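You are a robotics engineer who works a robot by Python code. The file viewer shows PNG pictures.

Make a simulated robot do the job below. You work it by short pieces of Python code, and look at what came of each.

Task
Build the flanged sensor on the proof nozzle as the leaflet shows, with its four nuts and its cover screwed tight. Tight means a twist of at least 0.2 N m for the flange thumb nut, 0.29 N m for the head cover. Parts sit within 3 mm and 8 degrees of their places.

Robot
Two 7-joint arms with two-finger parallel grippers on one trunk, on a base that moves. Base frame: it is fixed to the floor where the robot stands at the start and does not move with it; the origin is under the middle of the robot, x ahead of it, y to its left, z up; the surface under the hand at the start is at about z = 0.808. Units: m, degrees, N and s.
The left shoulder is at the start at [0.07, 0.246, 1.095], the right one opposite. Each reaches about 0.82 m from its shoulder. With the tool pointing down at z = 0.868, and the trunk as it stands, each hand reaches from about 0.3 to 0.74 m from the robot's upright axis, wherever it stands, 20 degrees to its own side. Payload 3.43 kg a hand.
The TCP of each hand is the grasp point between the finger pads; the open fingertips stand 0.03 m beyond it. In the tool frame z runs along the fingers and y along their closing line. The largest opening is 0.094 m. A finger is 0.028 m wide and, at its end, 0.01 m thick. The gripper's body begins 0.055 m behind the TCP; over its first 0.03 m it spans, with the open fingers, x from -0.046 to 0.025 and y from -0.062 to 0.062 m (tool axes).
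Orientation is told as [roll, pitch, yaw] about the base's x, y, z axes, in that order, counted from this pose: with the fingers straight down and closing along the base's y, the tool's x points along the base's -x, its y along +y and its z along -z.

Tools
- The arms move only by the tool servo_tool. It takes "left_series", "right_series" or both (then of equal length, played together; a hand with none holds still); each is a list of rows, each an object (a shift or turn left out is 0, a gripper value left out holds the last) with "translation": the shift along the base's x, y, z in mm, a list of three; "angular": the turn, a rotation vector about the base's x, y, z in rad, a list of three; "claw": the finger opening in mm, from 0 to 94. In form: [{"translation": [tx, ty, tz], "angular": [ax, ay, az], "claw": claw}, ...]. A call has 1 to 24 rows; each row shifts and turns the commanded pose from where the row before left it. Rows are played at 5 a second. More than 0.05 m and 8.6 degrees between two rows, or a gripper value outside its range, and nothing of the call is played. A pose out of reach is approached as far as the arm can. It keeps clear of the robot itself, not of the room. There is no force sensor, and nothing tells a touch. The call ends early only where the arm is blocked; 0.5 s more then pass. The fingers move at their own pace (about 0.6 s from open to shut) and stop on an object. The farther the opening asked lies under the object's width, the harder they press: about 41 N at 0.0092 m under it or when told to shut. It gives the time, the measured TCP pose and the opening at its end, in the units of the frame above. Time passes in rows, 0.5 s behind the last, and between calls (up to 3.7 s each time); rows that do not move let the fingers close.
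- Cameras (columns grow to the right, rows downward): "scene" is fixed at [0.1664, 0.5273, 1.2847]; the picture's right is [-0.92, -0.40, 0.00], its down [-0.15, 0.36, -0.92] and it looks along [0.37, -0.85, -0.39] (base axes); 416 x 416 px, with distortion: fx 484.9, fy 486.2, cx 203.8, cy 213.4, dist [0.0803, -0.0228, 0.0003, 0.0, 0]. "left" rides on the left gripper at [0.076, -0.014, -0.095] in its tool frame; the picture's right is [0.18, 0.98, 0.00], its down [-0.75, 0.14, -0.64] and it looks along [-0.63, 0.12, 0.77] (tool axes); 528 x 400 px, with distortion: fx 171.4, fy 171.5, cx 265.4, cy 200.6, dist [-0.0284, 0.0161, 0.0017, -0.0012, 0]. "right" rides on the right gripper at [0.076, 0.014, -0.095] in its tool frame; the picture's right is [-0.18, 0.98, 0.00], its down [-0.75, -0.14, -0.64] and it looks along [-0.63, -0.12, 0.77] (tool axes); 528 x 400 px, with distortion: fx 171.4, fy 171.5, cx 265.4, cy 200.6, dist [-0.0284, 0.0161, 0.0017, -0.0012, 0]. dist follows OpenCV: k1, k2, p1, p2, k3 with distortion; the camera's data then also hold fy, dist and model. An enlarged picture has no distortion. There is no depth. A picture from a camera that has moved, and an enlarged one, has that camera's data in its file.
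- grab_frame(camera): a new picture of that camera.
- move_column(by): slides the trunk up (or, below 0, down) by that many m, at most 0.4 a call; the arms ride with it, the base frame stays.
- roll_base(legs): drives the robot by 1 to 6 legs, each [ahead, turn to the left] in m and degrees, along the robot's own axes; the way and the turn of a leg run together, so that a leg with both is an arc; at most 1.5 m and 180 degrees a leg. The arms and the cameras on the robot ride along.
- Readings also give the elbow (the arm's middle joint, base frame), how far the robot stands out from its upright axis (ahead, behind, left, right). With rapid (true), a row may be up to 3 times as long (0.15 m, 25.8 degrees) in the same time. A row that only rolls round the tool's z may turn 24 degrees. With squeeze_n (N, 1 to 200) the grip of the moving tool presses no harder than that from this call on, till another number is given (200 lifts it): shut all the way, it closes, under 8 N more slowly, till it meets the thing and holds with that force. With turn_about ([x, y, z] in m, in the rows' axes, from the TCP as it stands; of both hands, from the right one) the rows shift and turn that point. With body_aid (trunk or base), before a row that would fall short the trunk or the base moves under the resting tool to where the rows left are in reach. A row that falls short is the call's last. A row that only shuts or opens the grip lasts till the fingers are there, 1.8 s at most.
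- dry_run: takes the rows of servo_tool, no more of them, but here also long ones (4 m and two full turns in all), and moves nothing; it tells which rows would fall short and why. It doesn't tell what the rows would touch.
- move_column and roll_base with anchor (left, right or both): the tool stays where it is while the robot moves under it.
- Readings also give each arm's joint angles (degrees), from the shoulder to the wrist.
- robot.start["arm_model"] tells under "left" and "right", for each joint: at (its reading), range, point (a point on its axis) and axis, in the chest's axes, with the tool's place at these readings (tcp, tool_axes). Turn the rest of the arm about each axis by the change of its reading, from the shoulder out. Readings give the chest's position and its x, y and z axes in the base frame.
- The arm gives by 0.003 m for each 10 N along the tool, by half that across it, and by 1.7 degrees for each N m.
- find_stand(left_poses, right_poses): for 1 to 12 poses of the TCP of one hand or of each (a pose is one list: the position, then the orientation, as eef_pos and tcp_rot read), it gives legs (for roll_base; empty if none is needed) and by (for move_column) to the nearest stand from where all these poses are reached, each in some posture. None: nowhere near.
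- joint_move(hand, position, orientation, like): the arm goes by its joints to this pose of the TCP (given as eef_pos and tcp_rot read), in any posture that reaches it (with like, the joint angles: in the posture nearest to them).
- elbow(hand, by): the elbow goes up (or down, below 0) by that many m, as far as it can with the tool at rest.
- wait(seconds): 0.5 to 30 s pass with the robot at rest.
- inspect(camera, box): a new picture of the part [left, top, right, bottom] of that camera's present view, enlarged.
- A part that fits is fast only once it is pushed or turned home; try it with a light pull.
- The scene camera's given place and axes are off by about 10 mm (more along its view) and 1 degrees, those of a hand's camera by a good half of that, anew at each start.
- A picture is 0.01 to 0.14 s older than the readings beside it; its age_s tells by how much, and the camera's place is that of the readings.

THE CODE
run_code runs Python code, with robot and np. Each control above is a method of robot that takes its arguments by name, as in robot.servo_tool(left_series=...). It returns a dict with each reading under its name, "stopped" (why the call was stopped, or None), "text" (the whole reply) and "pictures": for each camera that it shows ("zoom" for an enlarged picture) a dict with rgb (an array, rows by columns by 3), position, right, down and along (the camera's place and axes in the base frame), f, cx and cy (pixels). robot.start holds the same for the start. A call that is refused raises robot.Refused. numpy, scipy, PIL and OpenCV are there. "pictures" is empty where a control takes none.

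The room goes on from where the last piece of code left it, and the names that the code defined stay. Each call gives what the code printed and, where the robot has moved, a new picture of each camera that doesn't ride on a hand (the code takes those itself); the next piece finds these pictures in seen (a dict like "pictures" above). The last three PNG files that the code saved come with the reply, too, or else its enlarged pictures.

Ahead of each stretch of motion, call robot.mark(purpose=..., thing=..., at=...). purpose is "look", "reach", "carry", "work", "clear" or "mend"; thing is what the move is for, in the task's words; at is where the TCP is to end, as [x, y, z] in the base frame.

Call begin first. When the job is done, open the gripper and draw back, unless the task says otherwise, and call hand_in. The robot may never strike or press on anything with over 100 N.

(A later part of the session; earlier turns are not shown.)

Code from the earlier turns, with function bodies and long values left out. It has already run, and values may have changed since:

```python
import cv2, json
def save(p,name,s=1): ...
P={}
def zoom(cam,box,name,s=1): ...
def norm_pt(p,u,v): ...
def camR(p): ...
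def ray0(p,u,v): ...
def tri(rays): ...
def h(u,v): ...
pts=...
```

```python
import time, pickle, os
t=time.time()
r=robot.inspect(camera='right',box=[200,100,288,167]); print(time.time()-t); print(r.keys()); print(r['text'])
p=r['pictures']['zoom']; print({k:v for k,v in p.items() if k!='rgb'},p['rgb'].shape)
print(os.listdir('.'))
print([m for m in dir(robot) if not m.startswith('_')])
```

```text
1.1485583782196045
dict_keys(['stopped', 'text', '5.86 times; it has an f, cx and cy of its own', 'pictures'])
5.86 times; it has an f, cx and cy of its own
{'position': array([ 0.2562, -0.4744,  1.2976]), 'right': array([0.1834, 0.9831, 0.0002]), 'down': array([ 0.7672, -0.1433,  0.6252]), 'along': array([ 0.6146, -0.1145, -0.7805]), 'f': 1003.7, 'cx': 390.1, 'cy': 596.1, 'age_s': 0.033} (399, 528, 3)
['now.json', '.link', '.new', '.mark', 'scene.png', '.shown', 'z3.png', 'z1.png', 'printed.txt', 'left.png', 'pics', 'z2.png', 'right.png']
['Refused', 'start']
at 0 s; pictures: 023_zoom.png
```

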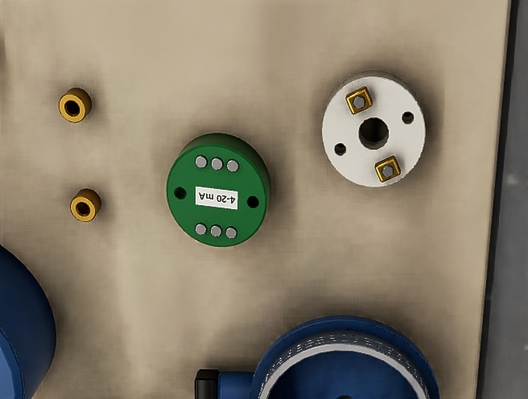

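```python
lib=r'''
import numpy as np, cv2, pickle, os, time
from PIL import Image
from scipy.spatial.transform import Rotation as Rot
from scipy.optimize import least_squares
from scipy import ndimage as ndi
SZ={'scene':(416,416),'left':(528,400),'right':(528,400)}
R0=np.diag([-1.,1.,-1.])
def toolR(rpy): return Rot.from_euler('xyz',rpy,degrees=True).as_matrix()@R0
def rpyof(R): return Rot.from_matrix(R@R0.T).as_euler('xyz',degrees=True)
def camR(p):
    M=np.stack([p['right'],p['down'],p['along']],1); U,S,V=np.linalg.svd(M); return U@V
def stitch(tiles,f):
    ex=[]
    for p in tiles:
        H,W=p['rgb'].shape[:2]
        ex.append([(0-p['cx'])/p['f'],(0-p['cy'])/p['f'],(W-1-p['cx'])/p['f'],(H-1-p['cy'])/p['f']])
    ex=np.array(ex); x0,y0=ex[:,:2].min(0); x1,y1=ex[:,2:].max(0)
    cx,cy=-x0*f,-y0*f; W=int((x1-x0)*f)+1; H=int((y1-y0)*f)+1
    acc=np.zeros((H,W,3),np.float32); ws=np.zeros((H,W),np.float32)
    for p in tiles:
        s=f/p['f']; M=np.array([[s,0,cx-s*p['cx']],[0,s,cy-s*p['cy']]])
        h,w=p['rgb'].shape[:2]
        wt=np.minimum.outer(np.minimum(np.arange(h),np.arange(h)[::-1]),np.minimum(np.arange(w),np.arange(w)[::-1])).astype(np.float32)
        wt=np.clip(wt,0.01,12)**2
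        im=cv2.warpAffine(p['rgb'].astype(np.float32),M,(W,H),flags=cv2.INTER_CUBIC,borderMode=cv2.BORDER_REPLICATE)
        wt=cv2.warpAffine(wt,M,(W,H),flags=cv2.INTER_LINEAR)
        acc+=im*wt[...,None]; ws+=wt
    q={k:v for k,v in tiles[0].items()}
    q.update(rgb=np.clip(acc/np.maximum(ws,1e-6)[...,None],0,255).astype(np.uint8),f=f,cx=cx,cy=cy)
    return q
'''
open('lib.py','w').write(lib); exec(lib)
LAST=dict(robot.start)
def tag(p,cam):
    p=dict(p); p['cam']=cam
    if cam!='scene':
        p['tcp']=np.array(LAST[cam+'_eef_pos']); p['rpy']=np.array(LAST[cam+'_tcp_rot']); p['open']=LAST[cam+'_opening']
    return p
def mosaic(cam,box,mag=6):
    W,H=SZ[cam]; tw,th=W/mag,H/mag
    l,t,r,b=box; ov=0.88
    nx=max(1,int(np.ceil((r-l-tw)/(tw*ov)))+1); ny=max(1,int(np.ceil((b-t-th)/(th*ov)))+1)
    xs=np.linspace(l,r-tw,nx) if nx>1 else [min(max((l+r-tw)/2,0),W-tw)]
    ys=np.linspace(t,b-th,ny) if ny>1 else [min(max((t+b-th)/2,0),H-th)]
    tiles=[]
    for y in ys:
        for x in xs:
            bx=[int(round(x)),int(round(y)),min(W,int(round(x+tw))),min(H,int(round(y+th)))]
            tiles.append(robot.inspect(camera=cam,box=bx)['pictures']['zoom'])
    if len(tiles)==1: return tag(tiles[0],cam)
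    return tag(stitch(tiles,(485 if cam=='scene' else 171.4)*mag),cam)
V={}
t=time.time()
V['s0']=mosaic('scene',[0,140,380,416])
V['l0']=mosaic('left',[0,0,345,200])
V['r0']=mosaic('right',[130,55,528,215])
print(time.time()-t)
for k in V: print(k,V[k]['rgb'].shape,V[k]['f'],V[k]['cx'],V[k]['cy']); save(V[k],k+'.png',0.6)
pickle.dump(V,open('V0.pkl','wb'))
```

```text
89.31770825386047
s0 (1646, 2262, 3) 2910 1211.983723645354 442.3716992262049
l0 (1216, 2073, 3) 1028.4 1581.9660534124632 1220.066547831254
r0 (975, 2404, 3) 1028.4 826.0224385348721 889.0523689769642
at 0 s; pictures: s0.png, l0.png, r0.png
```

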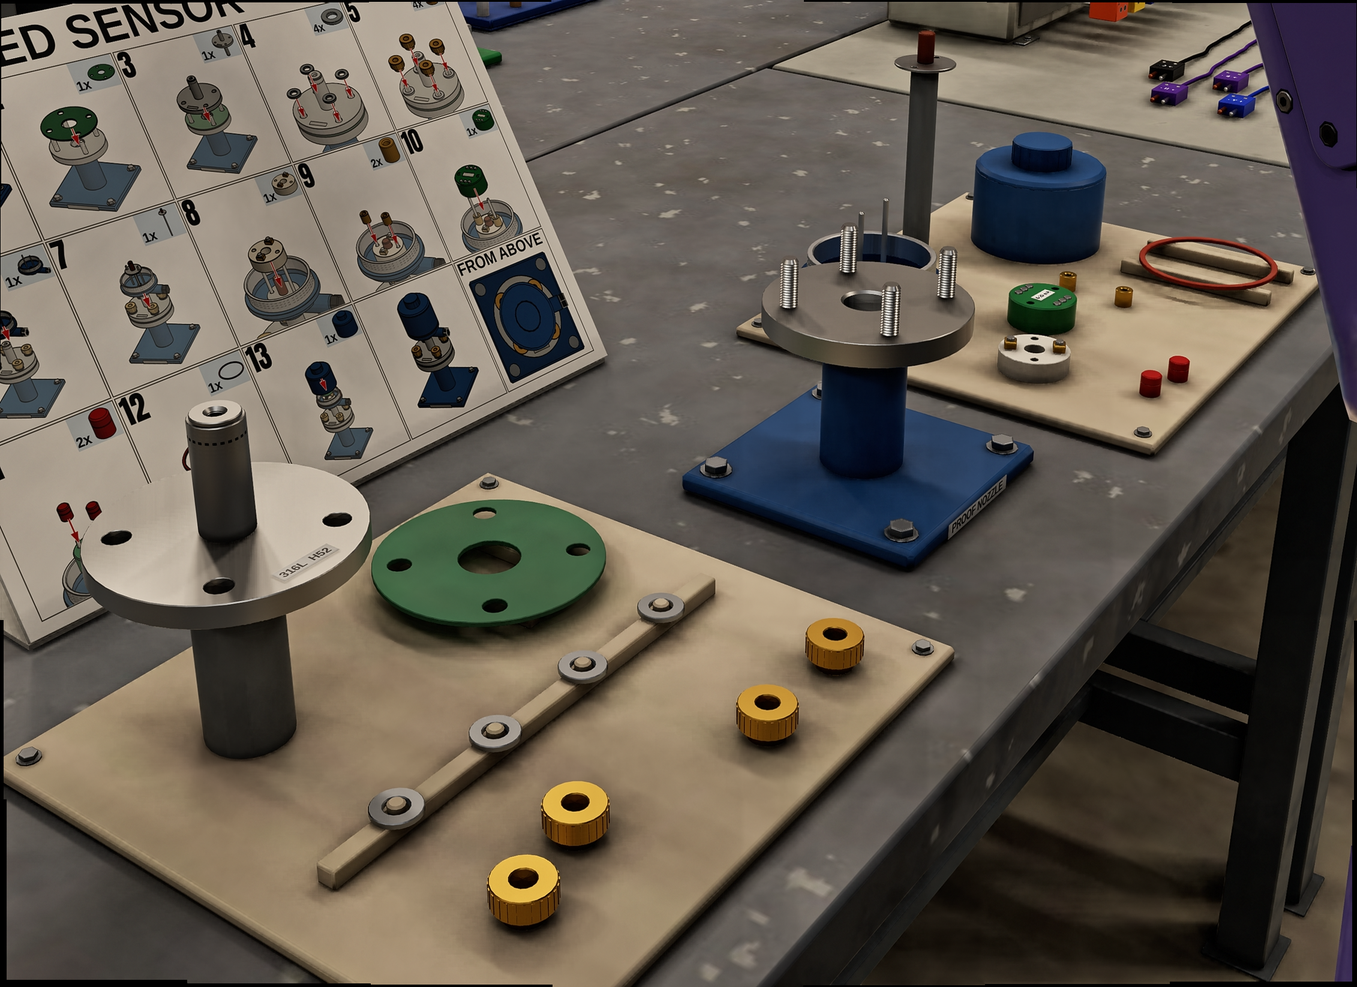

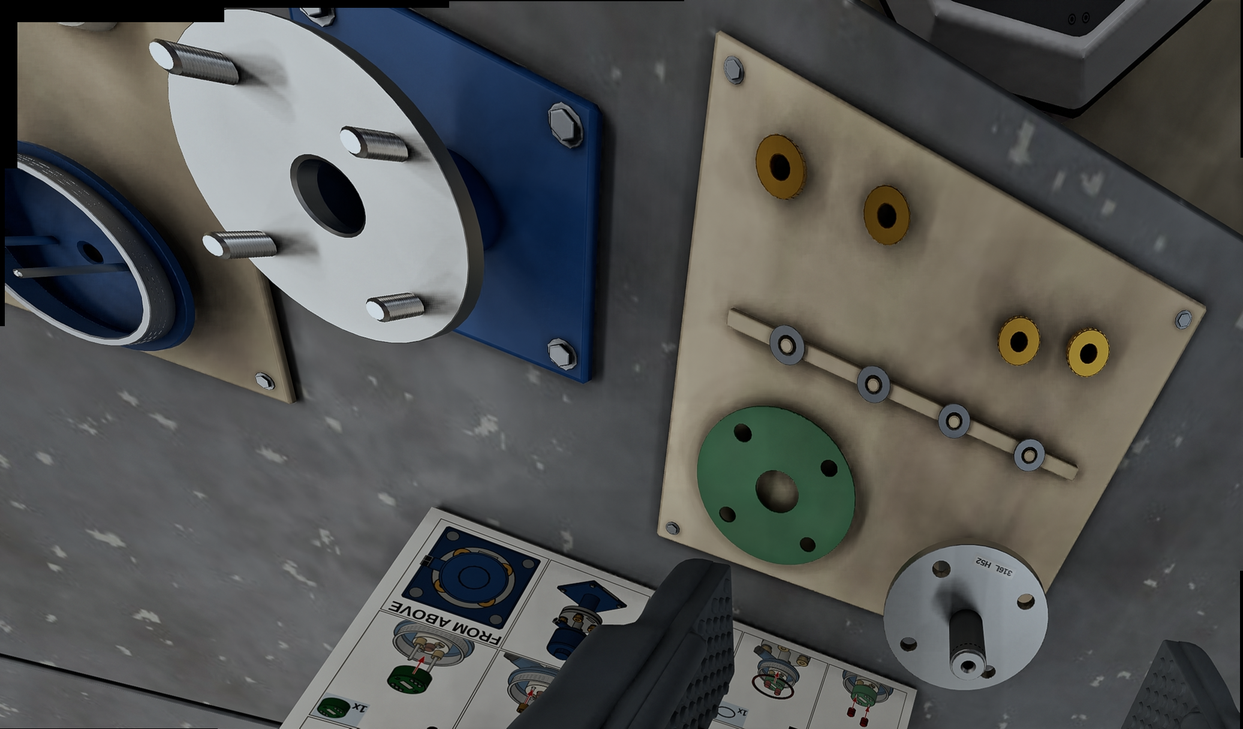

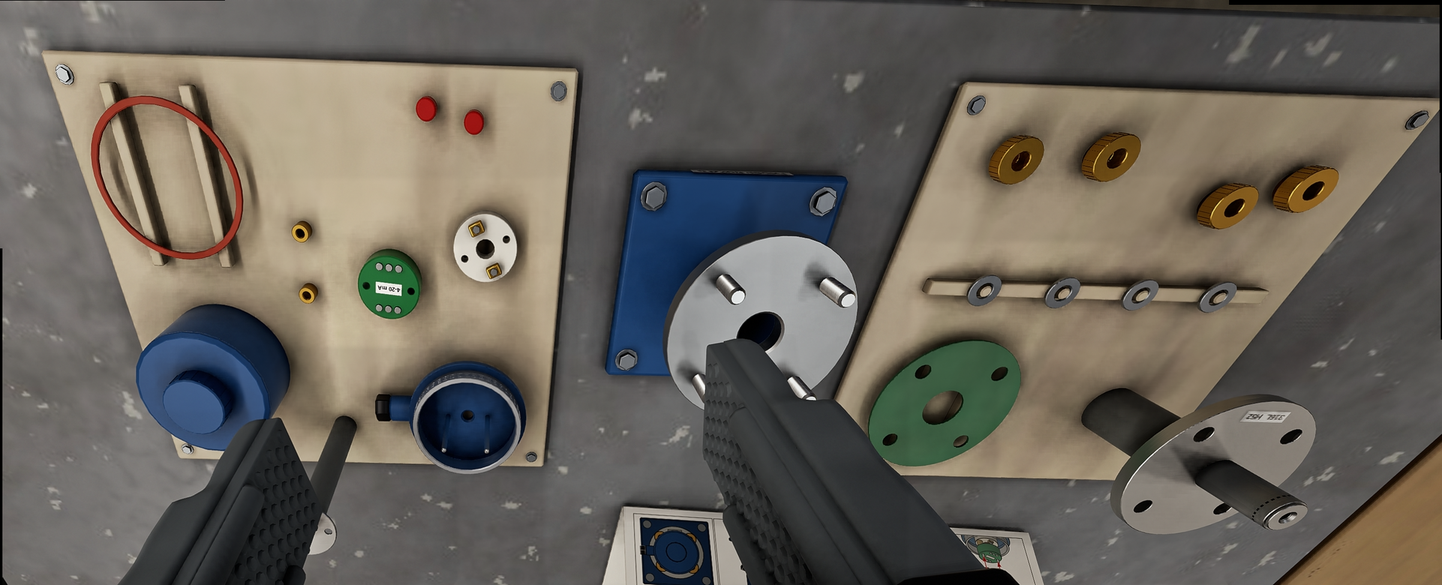

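```python
def d6(u,v,s=0.6): return (u+0.5)/s-0.5,(v+0.5)/s-0.5
raw={
'nut1':dict(s0=(835.5,633),l0=(780,166.5),r0=(1020,160)),
'nut2':dict(s0=(767.5,701.5),l0=(886.5,215),r0=(1117,157)),
'nut3':dict(s0=(575,801.5),l0=(1018.5,342),r0=(1235,208)),
'nut4':dict(s0=(523,877.5),l0=(1088.5,354),r0=(1313.5,190.5)),
'g':dict(s0=(489.5,556),l0=(776.5,491),r0=(943,408)),
'gA':dict(s0=(578.5,549),l0=(742.5,432.5),r0=(922.5,371)),
'gB':dict(s0=(495,605.5),l0=(829,467.5),r0=(999.5,373.5)),
'gC':dict(s0=(399.5,564.5),l0=(807.5,544.5),r0=(961,441)),
'gD':dict(s0=(484.5,512.5),l0=(727,514),r0=(890,439.5)),
'neck':dict(s0=(215,410.5),l0=(968,666.5),r0=(1288,517)),
'hA':dict(s0=(337.5,519),l0=(941,568.5),r0=(1204,434)),
'hB':dict(s0=(219,585),l0=(1026,601.5),r0=(1291,436.5)),
'hD':dict(l0=(908.5,644.5),r0=(1142.5,507)),
'S1':dict(s0=(948,250),l0=(157.5,54.5),r0=(737.5,297)),
'S2':dict(s0=(891,287),l0=(349,141.5),r0=(848.5,300)),
'S3':dict(s0=(789,262.5),l0=(374.5,308)),
'S4':dict(s0=(850,227.5),l0=(212,245)),
'B1':dict(s0=(1002,440),r0=(653.5,197.5)),
'B2':dict(s0=(901,526),l0=(563,125),r0=(824.5,202)),
'B3':dict(s0=(716,463),l0=(559,354.5)),
'T1':dict(s0=(923,645),l0=(733,70),r0=(977,105)),
'T2':dict(s0=(489,481),l0=(672,528)),
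'T3':dict(l0=(1184,320),r0=(1418,120)),
'T4':dict(s0=(1143,430),r0=(558.5,91)),
'T5':dict(r0=(531,457),l0=(263,381)),
'block':dict(s0=(1034,348),r0=(485,248.5)),
'cap1':dict(s0=(1151,376),r0=(474,123)),
'cap2':dict(s0=(1179,362),r0=(425.5,109)),
'sp1':dict(s0=(1124,290),r0=(301,233)),
'sp2':dict(s0=(1069,275),r0=(307,295)),
'knob':dict(s0=(1042,143),r0=(193,405)),
'postL':dict(s0=(861.5,213.5),r0=(486.5,452.5),l0=(18,272.5)),
'postR':dict(s0=(885.5,199.5),r0=(443.5,451.5)),
'w1':dict(s0=(660,606),l0=(786.5,344.5),r0=(985,291)),
'w2':dict(s0=(582,665),l0=(873.5,384),r0=(1063,293)),
'w3':dict(s0=(495,732),l0=(954,421),r0=(1141,295)),
'w4':dict(s0=(396,806),l0=(1029.5,455.5),r0=(1219,297.5)),
}
DEL={'scene':np.zeros(6),'left':np.zeros(6),'right':np.zeros(6)}
def pose(p,D=None):
    d=(D or DEL)[p['cam']]; R=camR(p)
    return np.array(p['position'])+R@d[:3], R@Rot.from_rotvec(d[3:]).as_matrix()
def proj(p,X,D=None):
    o,R=pose(p,D); Y=(np.atleast_2d(X)-o)@R
    return np.stack([Y[:,0]/Y[:,2]*p['f']+p['cx'],Y[:,1]/Y[:,2]*p['f']+p['cy']],1)
def ray(p,u,v,D=None):
    o,R=pose(p,D); d=R@np.array([(u-p['cx'])/p['f'],(v-p['cy'])/p['f'],1]); return o,d/np.linalg.norm(d)
def onz(p,u,v,z):
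    o,d=ray(p,u,v); return o+d*(z-o[2])/d[2]
names=list(raw)
X0=np.array([tri([ray(V[c],*d6(*uv)) for c,uv in raw[k].items()])[0] for k in names])
cams=['scene','left','right']
def res(x):
    D={c:x[6*i:6*i+6] for i,c in enumerate(cams)}; X=x[18:].reshape(-1,3); r=[]
    for i,k in enumerate(names):
        for c,uv in raw[k].items(): r+=list((proj(V[c],X[i],D)[0]-d6(*uv))/1.5)
    for c,s in zip(cams,[1,.6,.6]): r+=list(D[c][:3]/(0.007*s))+list(D[c][3:]/np.radians(0.7*s))
    for g in [['nut1','nut2','nut3','nut4'],['T1','T2','T3','T4','T5'],['S1','S2','S3','S4'],['w1','w2','w3','w4']]:
        z=np.array([X[names.index(k),2] for k in g]); r+=list((z-z.mean())/0.0003)
    return np.array(r)
s=least_squares(res,np.r_[np.zeros(18),X0.ravel()],loss='soft_l1',x_scale=0.01)
for i,c in enumerate(cams): DEL[c]=s.x[6*i:6*i+6]; print(c,DEL[c][:3]*1000,np.degrees(DEL[c][3:]))
PT=dict(zip(names,s.x[18:].reshape(-1,3)))
for k in names: print(k,PT[k],[np.round(proj(V[c],PT[k])[0]-d6(*uv),1).tolist() for c,uv in raw[k].items()])
```

```text
scene [ 1.4552 -6.6723  0.9474] [ 1.0664  1.0913 -0.0658]
left [ 2.9092 -1.3435  3.2212] [ 0.247   0.0533 -0.0093]
right [-1.4634  0.9172 -0.9656] [-0.0365  0.1776  0.0375]
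nut1 [ 0.3823 -0.1423  0.825 ] [[-0.5, 0.3], [-1.7, -0.8], [1.9, 0.9]]
nut2 [ 0.3922 -0.08    0.825 ] [[0.2, 0.3], [-0.3, -0.4], [0.5, 1.3]]
nut3 [0.4398 0.0132 0.8251] [[-0.4, -0.2], [0.8, -0.3], [-0.9, -0.5]]
nut4 [0.4379 0.0604 0.8251] [[-0.3, 0.1], [0.4, -0.6], [-0.5, 0.1]]
g [ 0.5682 -0.1431  0.8218] [[0.5, 0.2], [-0.1, 1.1], [0.1, -0.2]]
gA [ 0.5303 -0.1678  0.8211] [[-0.0, 0.5], [-0.8, -0.3], [0.6, 0.7]]
gB [ 0.5437 -0.1051  0.8212] [[0.2, 0.2], [-0.3, 0.6], [0.2, -0.3]]
gC [ 0.6061 -0.1185  0.8215] [[0.0, 0.2], [-0.2, -0.2], [0.2, 0.4]]
gD [ 0.5928 -0.1809  0.8214] [[0.3, 0.3], [-0.1, 0.4], [0.2, 0.2]]
neck [0.6037 0.0084 0.9668] [[0.2, 0.4], [-0.4, 0.4], [0.3, 0.2]]
hA [ 0.5658 -0.0162  0.9115] [[0.2, 0.2], [-0.2, 0.5], [0.1, -0.1]]
hB [0.5793 0.0463 0.9116] [[0.0, 0.1], [-0.5, 0.5], [0.2, -0.5]]
hD [ 0.6291 -0.0292  0.9111] [[-0.3, 0.7], [0.1, -0.8]]
S1 [ 0.395  -0.3604  0.9388] [[1.3, -1.2], [2.1, -0.1], [-3.0, -0.0]]
S2 [ 0.4085 -0.297   0.9387] [[0.5, -2.1], [2.0, -0.2], [-1.7, -0.2]]
S3 [ 0.4703 -0.3104  0.9385] [[2.2, -3.9], [0.7, 0.5]]
S4 [ 0.4575 -0.3734  0.9385] [[-0.6, -2.0], [0.3, -0.6]]
B1 [ 0.3618 -0.3816  0.8165] [[0.2, 0.1], [0.1, 0.2]]
B2 [ 0.387  -0.2631  0.8162] [[-0.5, 1.3], [-1.2, -0.6], [0.9, 1.2]]
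B3 [ 0.5043 -0.2882  0.8171] [[0.1, 0.0], [0.0, 0.1]]
T1 [ 0.3473 -0.1705  0.8101] [[-1.1, 0.1], [-0.9, -1.1], [1.1, 0.6]]
T2 [ 0.6177 -0.2285  0.8103] [[0.3, 1.9], [-0.7, 1.0]]
T3 [0.4094 0.1198 0.8102] [[-0.3, -0.3], [0.4, 0.5]]
T4 [ 0.2896 -0.4394  0.8103] [[-0.5, 0.6], [-0.4, -0.3]]
T5 [ 0.5599 -0.497   0.8102] [[0.2, 1.3], [0.1, -0.7]]
block [ 0.3716 -0.5033  0.8228] [[0.5, 0.2], [0.2, 0.6]]
cap1 [ 0.2957 -0.4959  0.8206] [[-0.7, -0.1], [-0.2, -0.6]]
cap2 [ 0.2828 -0.5249  0.8202] [[-0.5, -0.1], [-0.1, -0.4]]
sp1 [ 0.3375 -0.6307  0.8205] [[-0.5, -0.1], [-0.1, -0.5]]
sp2 [ 0.3791 -0.6424  0.8208] [[-0.9, -0.3], [-0.2, -0.9]]
knob [ 0.4225 -0.7302  0.888 ] [[2.3, 0.6], [0.4, 2.2]]
postL [ 0.4994 -0.5264  0.8885] [[-0.7, 0.6], [0.4, -1.4], [-0.8, 0.6]]
postR [ 0.4928 -0.5591  0.8891] [[-0.1, -0.1], [-0.0, -0.2]]
w1 [ 0.4702 -0.1372  0.8207] [[0.6, -0.5], [0.6, 1.1], [-0.3, -0.7]]
w2 [ 0.4829 -0.0782  0.8207] [[0.4, -0.2], [0.2, 0.8], [0.0, -0.4]]
w3 [ 0.4953 -0.0193  0.8207] [[-0.3, -0.8], [0.7, -0.2], [-0.2, -0.5]]
w4 [0.508  0.0396 0.8209] [[-0.5, 0.2], [0.3, -0.4], [-1.1, -0.7]]
at 0 s; pictures: none, as the robot has not moved
```

```python
lib2=r'''
def circ(c,r,th,R=None):
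    L=np.stack([r*np.cos(th),r*np.sin(th),0*th],1)
    return np.asarray(c)+(L if R is None else L@R.T)
def samp(p,uv):
    if '_f' not in p: p['_f']=cv2.GaussianBlur(p['rgb'].astype(np.float32),(0,0),0.7)
    sh=uv.shape[:-1]; m=uv.reshape(-1,1,2).astype(np.float32)
    return np.stack([ndi.map_coordinates(p['_f'][...,i],[uv[...,1],uv[...,0]],order=1,mode='nearest') for i in range(3)],-1)
def edges(p,c,r,w=5,arc=(0,360),n=None,thr=4,pol=0,R=None,col=None):
    arcs=arc if isinstance(arc,list) else [arc]
    px=np.linalg.norm(np.diff(proj(p,circ(c,r,np.linspace(0,2*np.pi,37),R)),axis=0),axis=1).sum()
    th=np.concatenate([np.radians(np.linspace(a,b,max(6,int((n or min(120,max(24,px/3)))*(b-a)/360)),endpoint=False)) for a,b in arcs])
    q=proj(p,circ(c,r,th,R)); t=proj(p,circ(c,r,th+1e-3,R))-q; t/=np.linalg.norm(t,axis=1)[:,None]
    nn=np.stack([t[:,1],-t[:,0]],1); out=proj(p,circ(c,r*1.01,th,R))-q; nn*=np.sign((nn*out).sum(1))[:,None]
    s=np.arange(-w-1,w+1.01,0.25); uv=q[:,None]+nn[:,None]*s[None,:,None]
    I=sum(samp(p,uv+t[:,None]*k) for k in (-1,0,1))/3
    G=(I[:,4:]-I[:,:-4]); s2=s[2:-2]
    if col is not None: g=G@np.array(col,float)
    elif pol: g=pol*G.mean(-1)
    else: g=np.linalg.norm(G,axis=-1)/1.73
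    H,W=p['rgb'].shape[:2]; o=[]
    for i in range(len(th)):
        if not(w+2<q[i,0]<W-w-3 and w+2<q[i,1]<H-w-3): continue
        j=np.argmax(g[i])
        if g[i,j]<thr or j<2 or j>len(s2)-3: continue
        a,b=max(0,j-5),min(len(s2),j+6); ww=np.clip(g[i,a:b]-0.5*g[i,j],0,None)
        o.append(q[i]+nn[i]*(ww@s2[a:b])/ww.sum())
    return np.array(o).reshape(-1,2)
def cres(p,E,c,r,D=None,R=None):
    # signed px distance of image points from the projected circle
    o,Rc=pose(p,D); Rr=np.eye(3) if R is None else R
    Hm=Rc.T@np.stack([Rr[:,0],Rr[:,1],np.asarray(c)-o],1)
    K=np.array([[p['f'],0,p['cx']],[0,p['f'],p['cy']],[0,0,1]]); Hi=np.linalg.inv(K@Hm)
    Y=np.c_[E,np.ones(len(E))]@Hi.T; xy=Y[:,:2]/Y[:,2:]; rr=np.linalg.norm(xy,axis=1); u=xy/rr[:,None]
    g=((u@Hi[:2,:2])-(u*xy).sum(1)[:,None]*Hi[2,:2])/Y[:,2:]
    return (rr-r)/np.linalg.norm(g,axis=1)
def fitc(views,c,r,free='xyzr',w=(6,3,2.5),kw=None,quiet=False,name='',R=None):
    x=np.r_[c,r].astype(float); idx=['xyzr'.index(k) for k in free]; kw=kw or [{}]*len(views)
    for ww in w:
        Es=[edges(p,x[:3],x[3],ww,R=R,**k) for p,k in zip(views,kw)]
        def f(y):
            z=x.copy(); z[idx]=y; return np.concatenate([cres(p,E,z[:3],z[3],R=R) for p,E in zip(views,Es) if len(E)])
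        s=least_squares(f,x[idx],loss='cauchy',f_scale=0.7,x_scale=1e-3); x[idx]=s.x
    rs=[cres(p,E,x[:3],x[3],R=R) if len(E) else np.zeros(0) for p,E in zip(views,Es)]
    if not quiet: print(name,np.round(x*1000,2),[(int((abs(a)<1.2).sum()),len(a),round(float(np.median(abs(a))),2) if len(a) else None) for a in rs])
    return x,[E[abs(a)<1.5] for E,a in zip(Es,rs)]
def show(p,name,circles=(),pts=(),box=None,s=None,about=None,half=0.05,lines=(),gam=1.0,grid=0,size=900,epts=()):
    im=p['rgb']; H,W=im.shape[:2]
    if about is not None:
        q=proj(p,about)[0]; hp=half*p['f']/((np.array(about)-pose(p)[0])@pose(p)[1][:,2]); box=[q[0]-hp,q[1]-hp,q[0]+hp,q[1]+hp]
    if box is None: box=[0,0,W,H]
    l,t,r,b=[int(round(v)) for v in box]; l=max(l,0);t=max(t,0);r=min(r,W);b=min(b,H)
    s=s or size/max(r-l,b-t)
    im=cv2.resize(im[t:b,l:r],None,fx=s,fy=s,interpolation=cv2.INTER_CUBIC if s>1 else cv2.INTER_AREA)
    if gam!=1: im=(255*(im/255.)**gam).astype(np.uint8)
    im=np.ascontiguousarray(im)
    T=lambda uv:(((np.asarray(uv)-[l,t]+0.5)*s-0.5)*16).round().astype(np.int32)
    cols=[(255,0,0),(0,255,255),(255,255,0),(255,0,255),(0,255,0)]
    for i,cc in enumerate(circles):
        q=T(proj(p,circ(cc[0],cc[1],np.linspace(0,2*np.pi,97),cc[2] if len(cc)>2 else None)))
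        for j in range(0,96,2): cv2.line(im,tuple(q[j].tolist()),tuple(q[j+1].tolist()),cols[i%5],1,cv2.LINE_AA,4)
    for i,X in enumerate(pts): cv2.circle(im,tuple(T(proj(p,X)[0]).tolist()),32,cols[i%5],-1,cv2.LINE_AA,4)
    for i,L in enumerate(lines): cv2.polylines(im,[T(proj(p,np.array(L)))],False,cols[i%5],1,cv2.LINE_AA,4)
    for e in epts: cv2.circle(im,tuple(T(e).tolist()),16,(255,128,0),-1,cv2.LINE_AA,4)
    p['_T']=(l,t,s); SH[name]=(p,l,t,s)
    if name: Image.fromarray(im).save(name+'.png')
    return im
SH={}
def px(name,u,v):
    p,l,t,s=SH[name]; return (u+0.5)/s-0.5+l,(v+0.5)/s-0.5+t
def rayS(name,u,v): return ray(SH[name][0],*px(name,u,v))
def onzS(name,u,v,z): return onz(SH[name][0],*px(name,u,v),z)
def onaxis(name,u,v,xy):
    # height and sideways offset of a pixel, taken in the upright plane through xy that faces the camera
    o,d=rayS(name,u,v); n=np.r_[np.array(xy[:2])-o[:2],0]; n/=np.linalg.norm(n)
    X=o+d*((np.r_[xy[:2],0]-o)@n)/(d@n); return round(float(X[2]),4),round(float((X[:2]-xy[:2])@np.array([n[1],-n[0]])),4)
def side(ims,name):
    h=max(i.shape[0] for i in ims); Image.fromarray(np.hstack([np.pad(i,((0,h-i.shape[0]),(0,4),(0,0))) for i in ims])).save(name+'.png')
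'''
open('lib2.py','w').write(lib2); exec(lib2)
s0,l0,r0=V['s0'],V['l0'],V['r0']
print(np.linalg.norm(onz(l0,*d6(697,470),0.8214)-PT['g']),np.linalg.norm(onz(l0,*d6(755.5,490),0.8214)-PT['g']),np.linalg.norm(onz(l0,*d6(733.5,432),0.8214)-PT['gA']))
print(np.linalg.norm(onz(l0,*d6(1047,615),0.9114)[:2]-PT['neck'][:2]))
print(np.linalg.norm(onz(l0,*d6(769.5,343),0.8207)-PT['w1']),np.linalg.norm(onz(l0,*d6(777.5,344),0.8207)-PT['w1']))
print(np.linalg.norm(onz(l0,*d6(863.5,212),0.825)-PT['nut2']),np.linalg.norm(onz(l0,*d6(877,214),0.825)-PT['nut2']))
show(s0,'a',about=PT['g'],half=0.07,gam=0.7); show(s0,'b',about=PT['w3']*0.5+PT['nut3']*0.5+[0.01,0.02,0],half=0.06,gam=0.7)
```

```text
0.058476120685153996 0.015813462120792196 0.005992272367458634
0.058103151594620615
0.011351862418063578 0.006135150476748319
0.013378836583755004 0.005466091740768622
at 0 s; pictures: a.png, b.png
```

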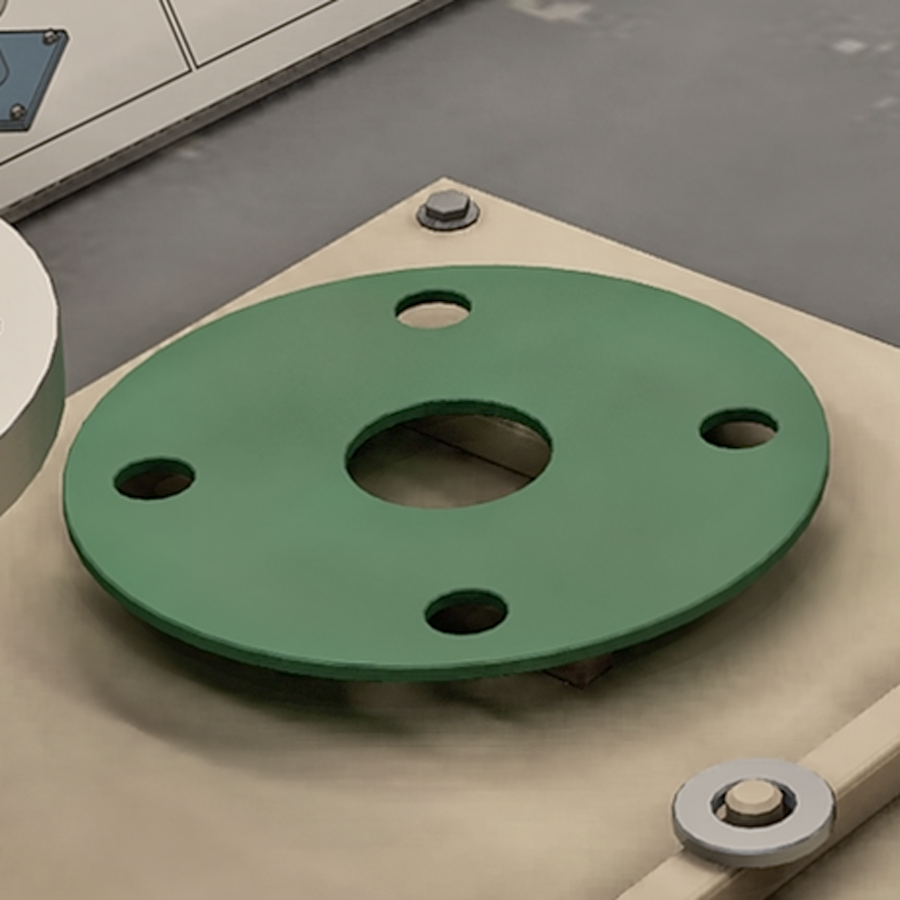

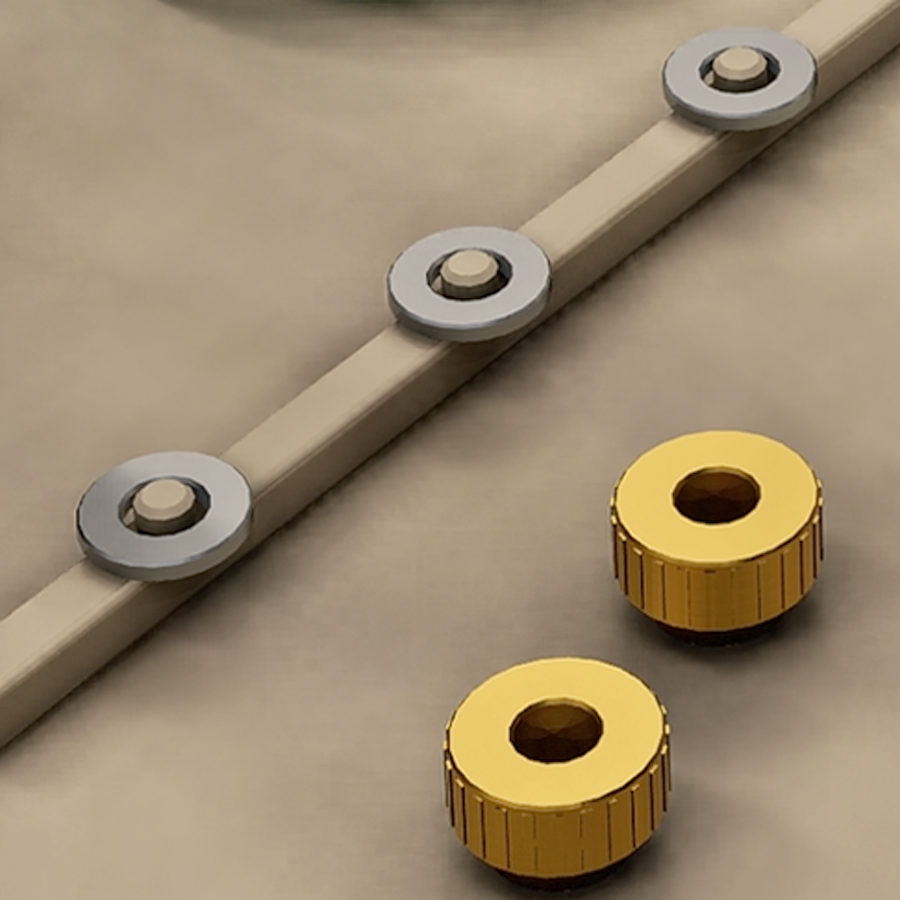

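```python
V['sf']=mosaic('scene',[105,5,200,130],4)
V['rf']=mosaic('right',[130,135,430,270],4)
V['lf']=mosaic('left',[100,140,410,280],4)
show(V['sf'],'a',gam=0.6); show(V['rf'],'b',gam=0.55,size=1400); show(V['lf'],'c',gam=0.5,size=1400)
```

```text
at 0 s; pictures: a.png, b.png, c.png
```

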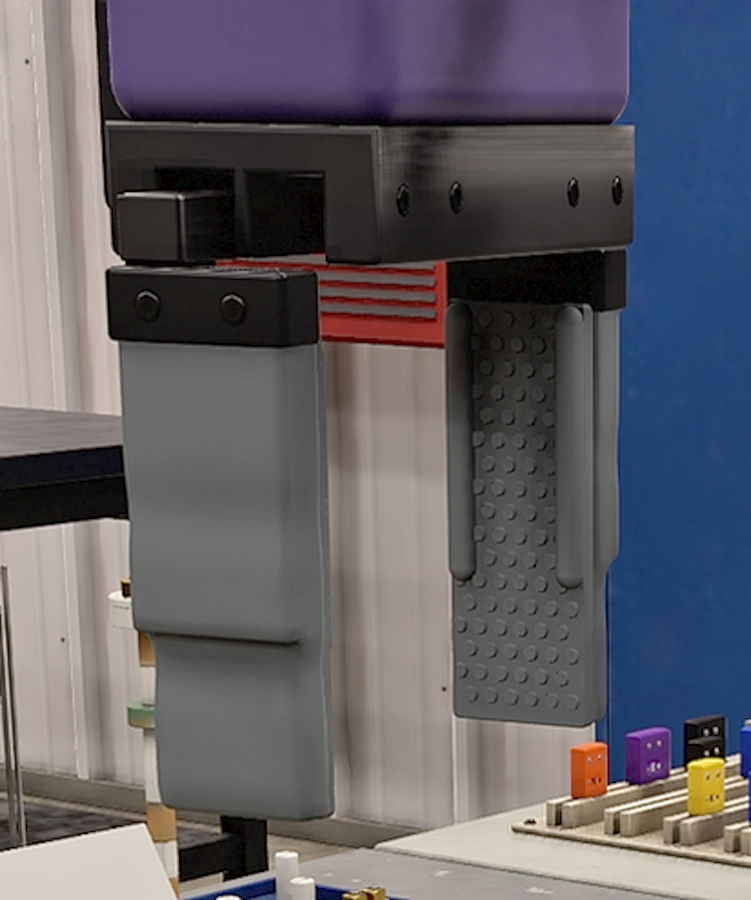

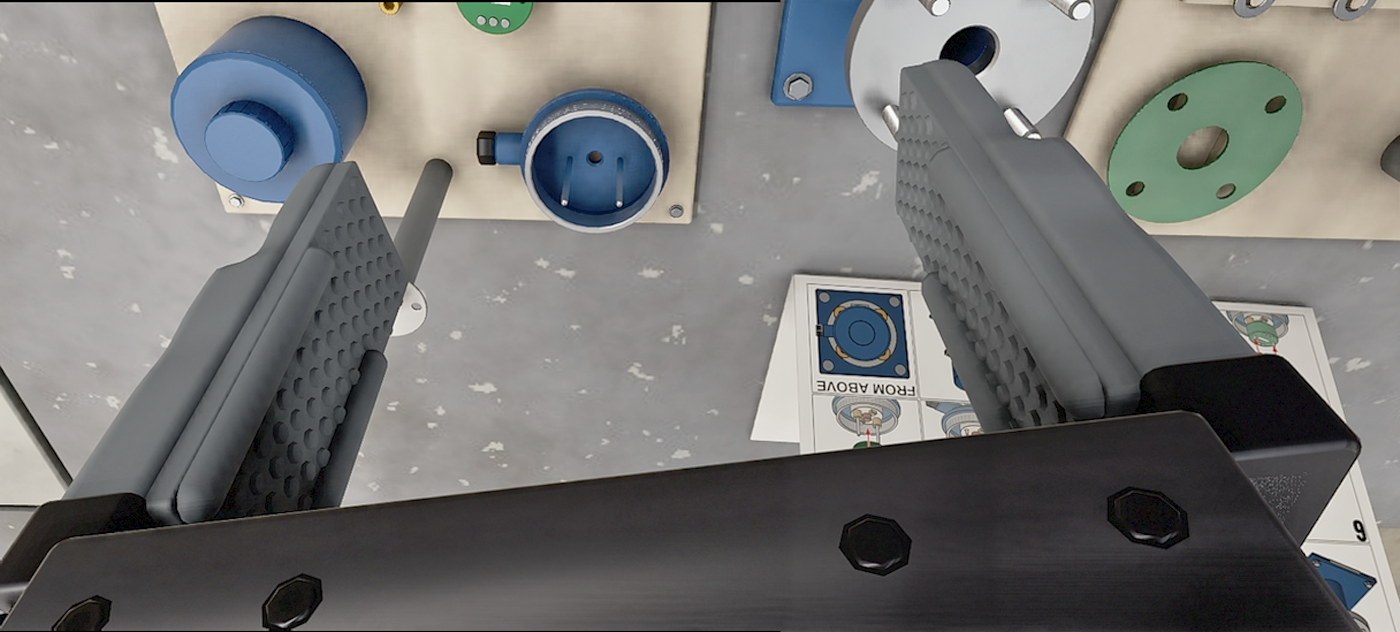

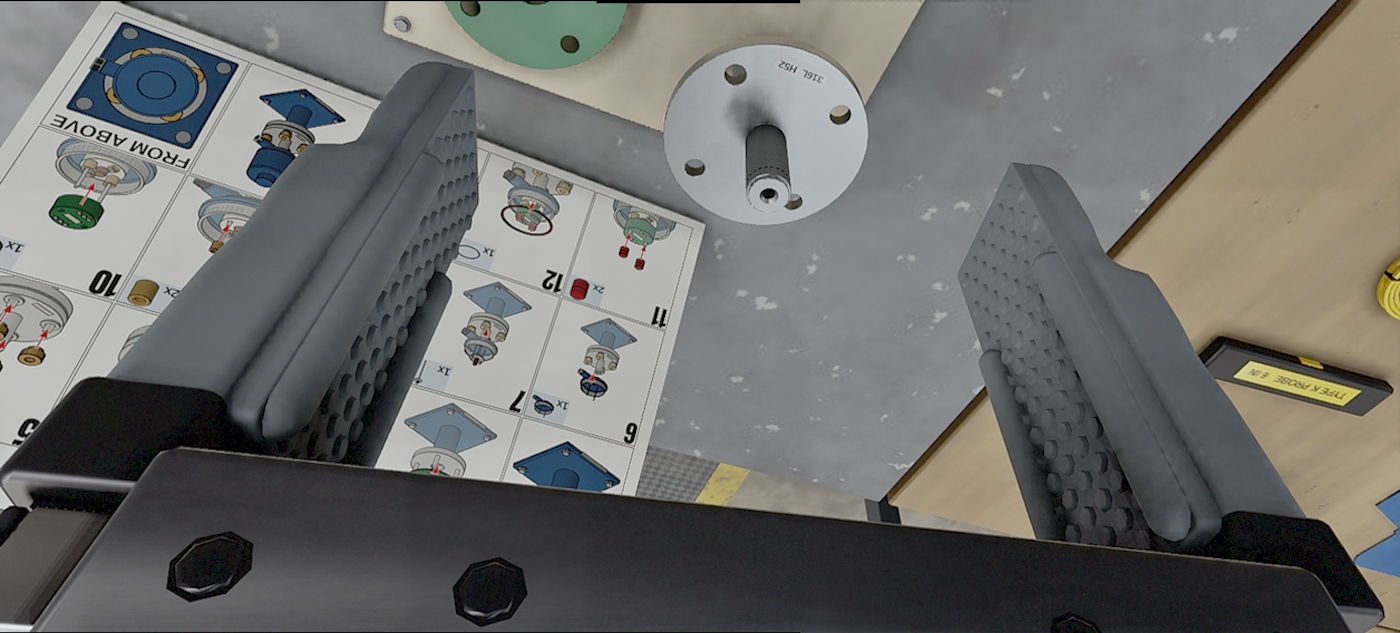

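```python
def totool(p,o,d):
    R=toolR(p['rpy']); return R.T@(o-p['tcp']),R.T@d
for nm,lst in [('b',[(355,161,-1),(409,280,-1),(902,67,1),(896,205,1)]),('c',[(473,68,-1),(479,205,-1),(1012,162,1),(958,277,1)])]:
    p=SH[nm][0]
    for u,v,sg in lst:
        o,d=totool(p,*rayS(nm,u,v)); X=o+d*(sg*p['open']/2-o[1])/d[1]; X2=o+d*(0.03-o[2])/d[2]
        print(nm,np.round(X*1000,1),np.round(X2*1000,1))
    print(o)
p=V['lf']
for u,v,sg in [(453,716,-1),(590,727,-1),(334,817,1),(452,586,-1),(570,589,-1)]:
    o,d=totool(p,*rayS('a',u,v)); X=o+d*(sg*p['open']/2-o[1])/d[1]; print(np.round(X*1000,1))
for u,v,y in [(607,722,-0.057),(160,808,0.057),(296,819,0.057),(133,630,0.061),(298,643,0.061)]:
    o,d=totool(p,*rayS('a',u,v)); X=o+d*(y-o[1])/d[1]; print(np.round(X*1000,1))
```

```text
b [ 17.3 -46.8  26.8] [ 15.8 -48.4  30. ]
b [ -9.2 -46.8  26.5] [-11.6 -48.5  30. ]
b [16.6 46.8 28.6] [15.9 47.2 30. ]
b [-10.5  46.8  29. ] [-11.2  47.1  30. ]
[ 0.0762  0.0125 -0.0953]
c [ 13.3 -47.1  30.1] [ 13.4 -47.   30. ]
c [-15.5 -47.1  30.4] [-15.2 -46.9  30. ]
c [16.5 47.  23. ] [12.8 50.6 30. ]
c [-10.   47.1  22.7] [-15.4  50.8  30. ]
[ 0.0768 -0.0122 -0.0926]
[-13.3 -47.1  28.5]
[ 15.4 -47.1  28.4]
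[12.8 47.1 29.5]
[-13.  -47.1   4.4]
[ 11.4 -47.1   3.4]
[ 14.3 -57.   29. ]
[-14.2  57.   28.6]
[11.4 57.  28.3]
[-15.1  61.   -0.5]
[15.1 61.  -0.5]
at 0 s; pictures: none, as the robot has not moved
```

```python
SC=np.mean([PT[k] for k in ['S1','S2','S3','S4']],0); print(SC)
print('flange z', tri([ray(s0,*d6(865,300)),ray(l0,*d6(325,193))]))
PT['hC']=PT['neck']*[1,1,0]*2-PT['hA']*[1,1,-1]
PT['noz']=np.r_[SC[:2],0.9095]
PT['wf']=np.r_[PT['neck'][:2],0.9114]
PT['bh1']=onz(r0,*d6(506.5,239.5),0.8228); PT['bh2']=onz(r0,*d6(464.5,259),0.8228)
PT['th1']=tri([ray(r0,*d6(411,291)),ray(s0,*d6(1031,303))])[0]; PT['th2']=tri([ray(r0,*d6(366.5,286)),ray(s0,*d6(1052.5,290))])[0]
print(PT['th1'],PT['th2'])
PT['rim']=tri([ray(r0,*d6(466,423)),ray(s0,*d6(871,261))])[0]; print('rim',PT['rim'])
RAD={}
for k in ['nut1','nut2','nut3','nut4']: RAD[k]=0.0054
for k in ['gA','gB','gC','gD','hA','hB','hC','hD']: RAD[k]=0.0059
for k in ['S1','S2','S3','S4']: RAD[k]=0.0038
for k in ['w1','w2','w3','w4']: RAD[k]=0.0112
RAD.update(g=0.0157,noz=0.0575,wf=0.0578,block=0.0058,bh1=0.0023,bh2=0.0023,th1=0.0023,th2=0.0023,sp1=0.0028,sp2=0.0028,rim=0.038)
cs=[(PT[k],RAD[k]) for k in RAD]
show(s0,'a',circles=cs,box=[1200,300,2100,750],size=1400,gam=0.8); show(r0,'b',circles=cs,box=[450,300,1500,800],size=1400)
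```

```text
[ 0.4328 -0.3353  0.9386]
flange z (array([ 0.4328, -0.3339,  0.9123]), [np.float64(1.3), np.float64(1.3)])
[ 0.3885 -0.5628  0.8285] [ 0.3801 -0.5945  0.8271]
rim [ 0.495  -0.5428  0.8485]
at 0 s; pictures: a.png, b.png
```

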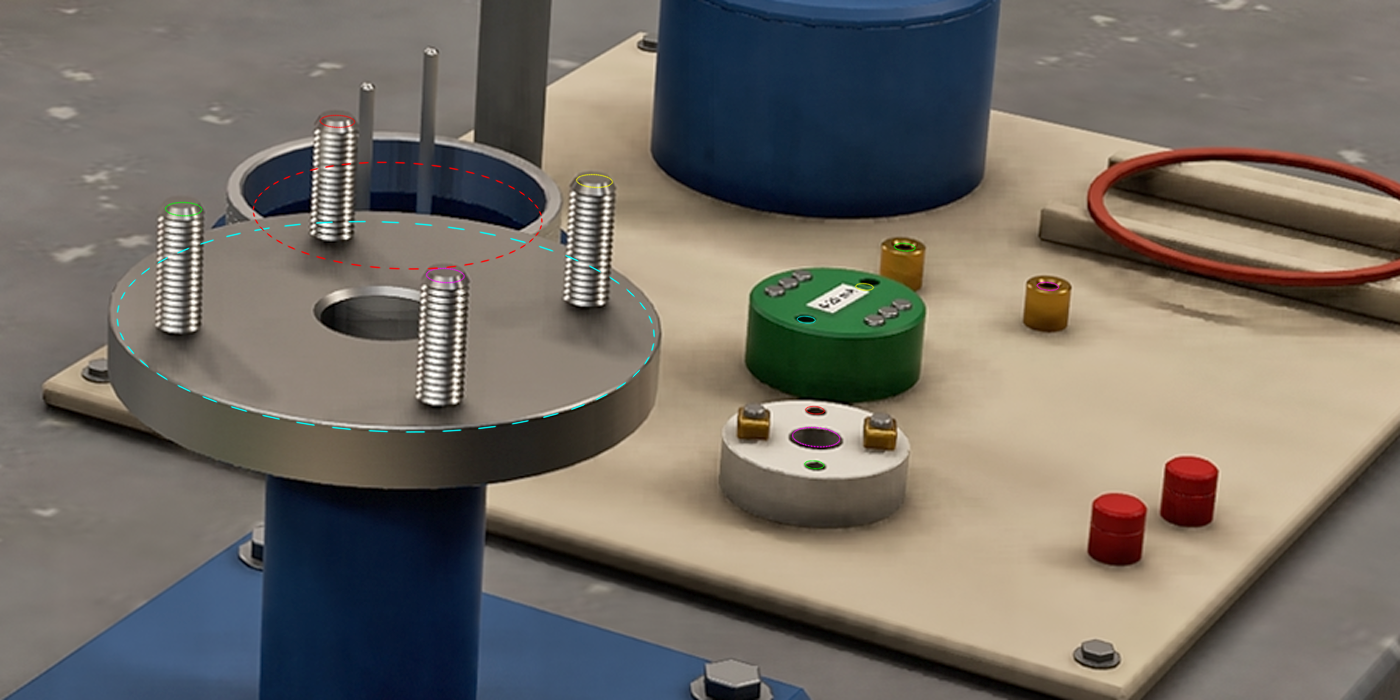

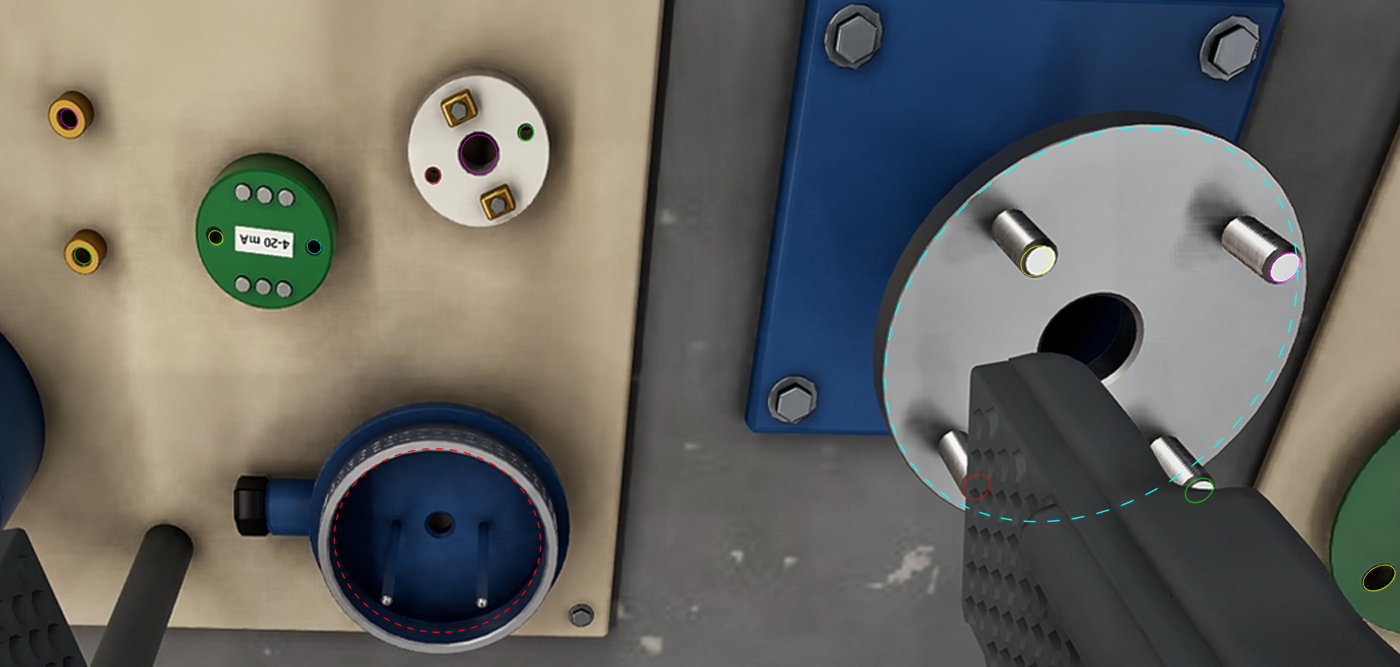

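```python
PT['th1']=onzS('b',314,246,0.8295); PT['th2']=onzS('b',215.5,237,0.8295)
PT['rim']=tri([rayS('a',392,186),rayS('b',437,547)])[0]; print(PT['rim']); RAD['rim']=0.0395
PT['noz']=np.r_[SC[:2]+[0.0004,0.0006],0.9108]; RAD['noz']=0.058
for k in ['S1','S2','S3','S4']: RAD[k]=0.0035
KW={k:dict(pol=1) for k in RAD}
for k in ['S1','S2','S3','S4']: KW[k]=dict(pol=-1)
for k in ['g','gA','gB','gC','gD','w1','w2','w3','w4','noz','wf']: KW[k]={}
OBS={}   # (view,feature)->(u,v,sigma)
def observe(vn,keys,w=(5,3,2),sig=0.4,minfrac=0.5):
    p=V[vn]; H,W=p['rgb'].shape[:2]; out=[]
    for k in keys:
        q=proj(p,PT[k])[0]
        if not(0<q[0]<W and 0<q[1]<H): continue
        try: x,E=fitc([p],PT[k],RAD[k],'xyr',w,[KW[k]],quiet=True)
        except Exception as e: out.append(f'{k}:fail'); continue
        n=len(edges(p,x[:3],x[3],2,thr=-99)); rr=cres(p,E[0],x[:3],x[3]) if len(E[0]) else np.array([9.])
        q2=proj(p,x[:3])[0]; ok=len(E[0])>=minfrac*max(n,1) and abs(x[3]-RAD[k])<max(0.0007,0.03*RAD[k])
        if ok: OBS[vn,k]=(q2[0],q2[1],sig)
        out.append(f"{k}{'' if ok else '(X)'}:r{x[3]*1000:.2f} d{np.round(q2-q,1).tolist()} {len(E[0])}/{n} {rr.std():.2f}")
    print(vn,' | '.join(out))
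base=['nut1','nut2','nut3','nut4','g','gA','gB','gC','gD','w1','w2','w3','w4','hA','hB','wf','noz']
observe('s0',base+['hC','block','bh1','bh2','th1','th2','sp1','sp2','rim'])
observe('l0',base+['hD','S1','S2','S3','S4'])
observe('r0',base+['hD','S1','S2','block','bh1','bh2','th1','th2','sp1','sp2','rim'])
```

```text
[ 0.4945 -0.542   0.8556]
s0 nut1:r5.79 d[-0.8, 0.5] 28/29 0.08 | nut2:r5.79 d[-0.7, 0.5] 37/37 0.07 | nut3:r5.80 d[0.2, 1.0] 41/41 0.10 | nut4:r5.81 d[0.1, 1.1] 45/45 0.10 | g:r16.11 d[-1.2, 1.5] 86/86 0.17 | gA:r6.20 d[-1.3, 0.2] 32/32 0.12 | gB:r6.20 d[-1.1, 0.0] 35/35 0.14 | gC:r6.22 d[-0.9, 0.4] 34/34 0.08 | gD:r6.22 d[-0.8, 0.3] 31/31 0.12 | w1:r11.21 d[-0.2, -1.0] 63/63 0.46 | w2:r11.08 d[0.3, -1.1] 66/66 0.40 | w3:r11.08 d[-0.0, -1.5] 64/69 0.24 | w4:r11.25 d[-0.3, -0.4] 67/81 0.51 | hA:r6.11 d[-1.2, 0.6] 39/39 0.38 | hB:r5.99 d[-0.8, 1.9] 42/42 0.41 | wf:r58.81 d[-1.2, -0.1] 88/107 0.38 | noz:r59.26 d[1.4, -0.7] 104/113 0.64 | hC:r6.08 d[-1.1, 0.0] 40/40 0.41 | block(X):r6.65 d[-0.2, 1.0] 26/26 0.12 | bh1:r2.48 d[0.8, 1.0] 24/24 0.11 | bh2:r2.46 d[0.7, 0.9] 24/24 0.13 | th1:r2.54 d[-1.3, 1.3] 24/24 0.07 | th2:r2.57 d[1.5, 1.5] 20/20 0.10 | sp1(X):r5.38 d[0.7, -2.1] 21/23 0.56 | sp2:r2.70 d[0.5, 0.7] 21/22 0.52 | rim:r39.89 d[-3.2, 2.0] 75/98 0.36
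l0 nut1:r5.74 d[1.4, 1.5] 41/41 0.23 | nut2:r5.68 d[0.8, 1.5] 38/38 0.31 | nut3:r5.73 d[0.4, -0.0] 33/33 0.10 | nut4:r5.73 d[0.4, -0.1] 32/32 0.08 | g:r16.13 d[1.2, 0.5] 74/74 0.21 | gA:r6.23 d[1.2, 0.9] 31/31 0.13 | gB:r6.18 d[0.5, 0.7] 29/29 0.16 | gC:r6.22 d[0.6, 0.5] 26/26 0.10 | gD:r6.23 d[0.8, 0.4] 28/28 0.10 | w1:r11.14 d[0.1, 0.3] 64/63 0.58 | w2:r11.29 d[-0.5, 0.5] 58/61 0.55 | w3:r11.03 d[-0.1, 0.3] 52/56 0.21 | w4:r11.04 d[-0.1, -0.1] 53/53 0.16 | hA:r6.19 d[1.1, 0.7] 31/31 0.14 | hB:r6.20 d[0.6, -0.1] 29/29 0.12 | wf:r58.71 d[0.7, 0.8] 117/119 0.26 | noz:r58.85 d[0.1, -0.4] 107/111 0.31 | hD:r6.16 d[0.6, -0.9] 27/27 0.20 | S1:r3.69 d[3.7, 1.6] 43/43 0.13 | S2:r3.67 d[-0.0, 0.0] 38/38 0.21 | S3:r3.68 d[-0.0, 3.5] 30/30 0.22 | S4:r3.70 d[0.6, 1.5] 34/34 0.13
r0 nut1:r5.49 d[-1.4, 0.4] 32/32 0.52 | nut2:r5.73 d[-1.0, 0.5] 26/31 0.37 | nut3:r5.74 d[-0.1, -0.3] 26/31 0.12 | nut4:r5.76 d[0.2, -0.2] 28/32 0.09 | g:r16.03 d[-0.9, -0.6] 65/65 0.13 | gA:r6.16 d[0.1, -0.0] 26/26 0.10 | gB:r6.17 d[-0.5, 0.2] 26/26 0.09 | gC:r6.22 d[-0.8, -0.4] 23/23 0.17 | gD:r6.14 d[-0.5, -0.6] 24/24 0.08 | w1:r11.38 d[-1.0, 0.4] 55/55 0.45 | w2:r11.38 d[-1.1, 0.7] 54/55 0.49 | w3:r11.11 d[-0.1, 0.6] 47/55 0.51 | w4:r11.11 d[-0.1, 0.4] 48/56 0.45 | hA:r5.99 d[-0.8, 0.2] 30/30 0.36 | hB:r6.04 d[-0.5, -0.0] 31/31 0.39 | wf:r58.81 d[-0.2, 0.5] 89/116 0.42 | noz:r58.72 d[-0.2, -0.9] 95/112 0.44 | hD:r5.97 d[0.2, -0.9] 26/26 0.32 | S1:r3.64 d[3.4, -0.2] 24/24 0.09 | S2:r3.66 d[0.9, 0.2] 24/24 0.13 | block(X):r6.70 d[-0.2, -0.1] 33/33 0.09 | bh1:r2.54 d[-0.8, -0.8] 24/24 0.07 | bh2:r2.52 d[-0.3, -1.1] 24/24 0.08 | th1:r2.63 d[-0.6, 0.7] 24/24 0.06 | th2:r2.66 d[-1.2, -1.8] 24/24 0.07 | sp1:r3.24 d[-2.1, 0.7] 24/24 0.03 | sp2:r3.25 d[-0.9, 1.3] 24/24 0.06 | rim:r39.83 d[-0.7, -0.8] 120/120 0.30
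at 0 s; pictures: none, as the robot has not moved
```

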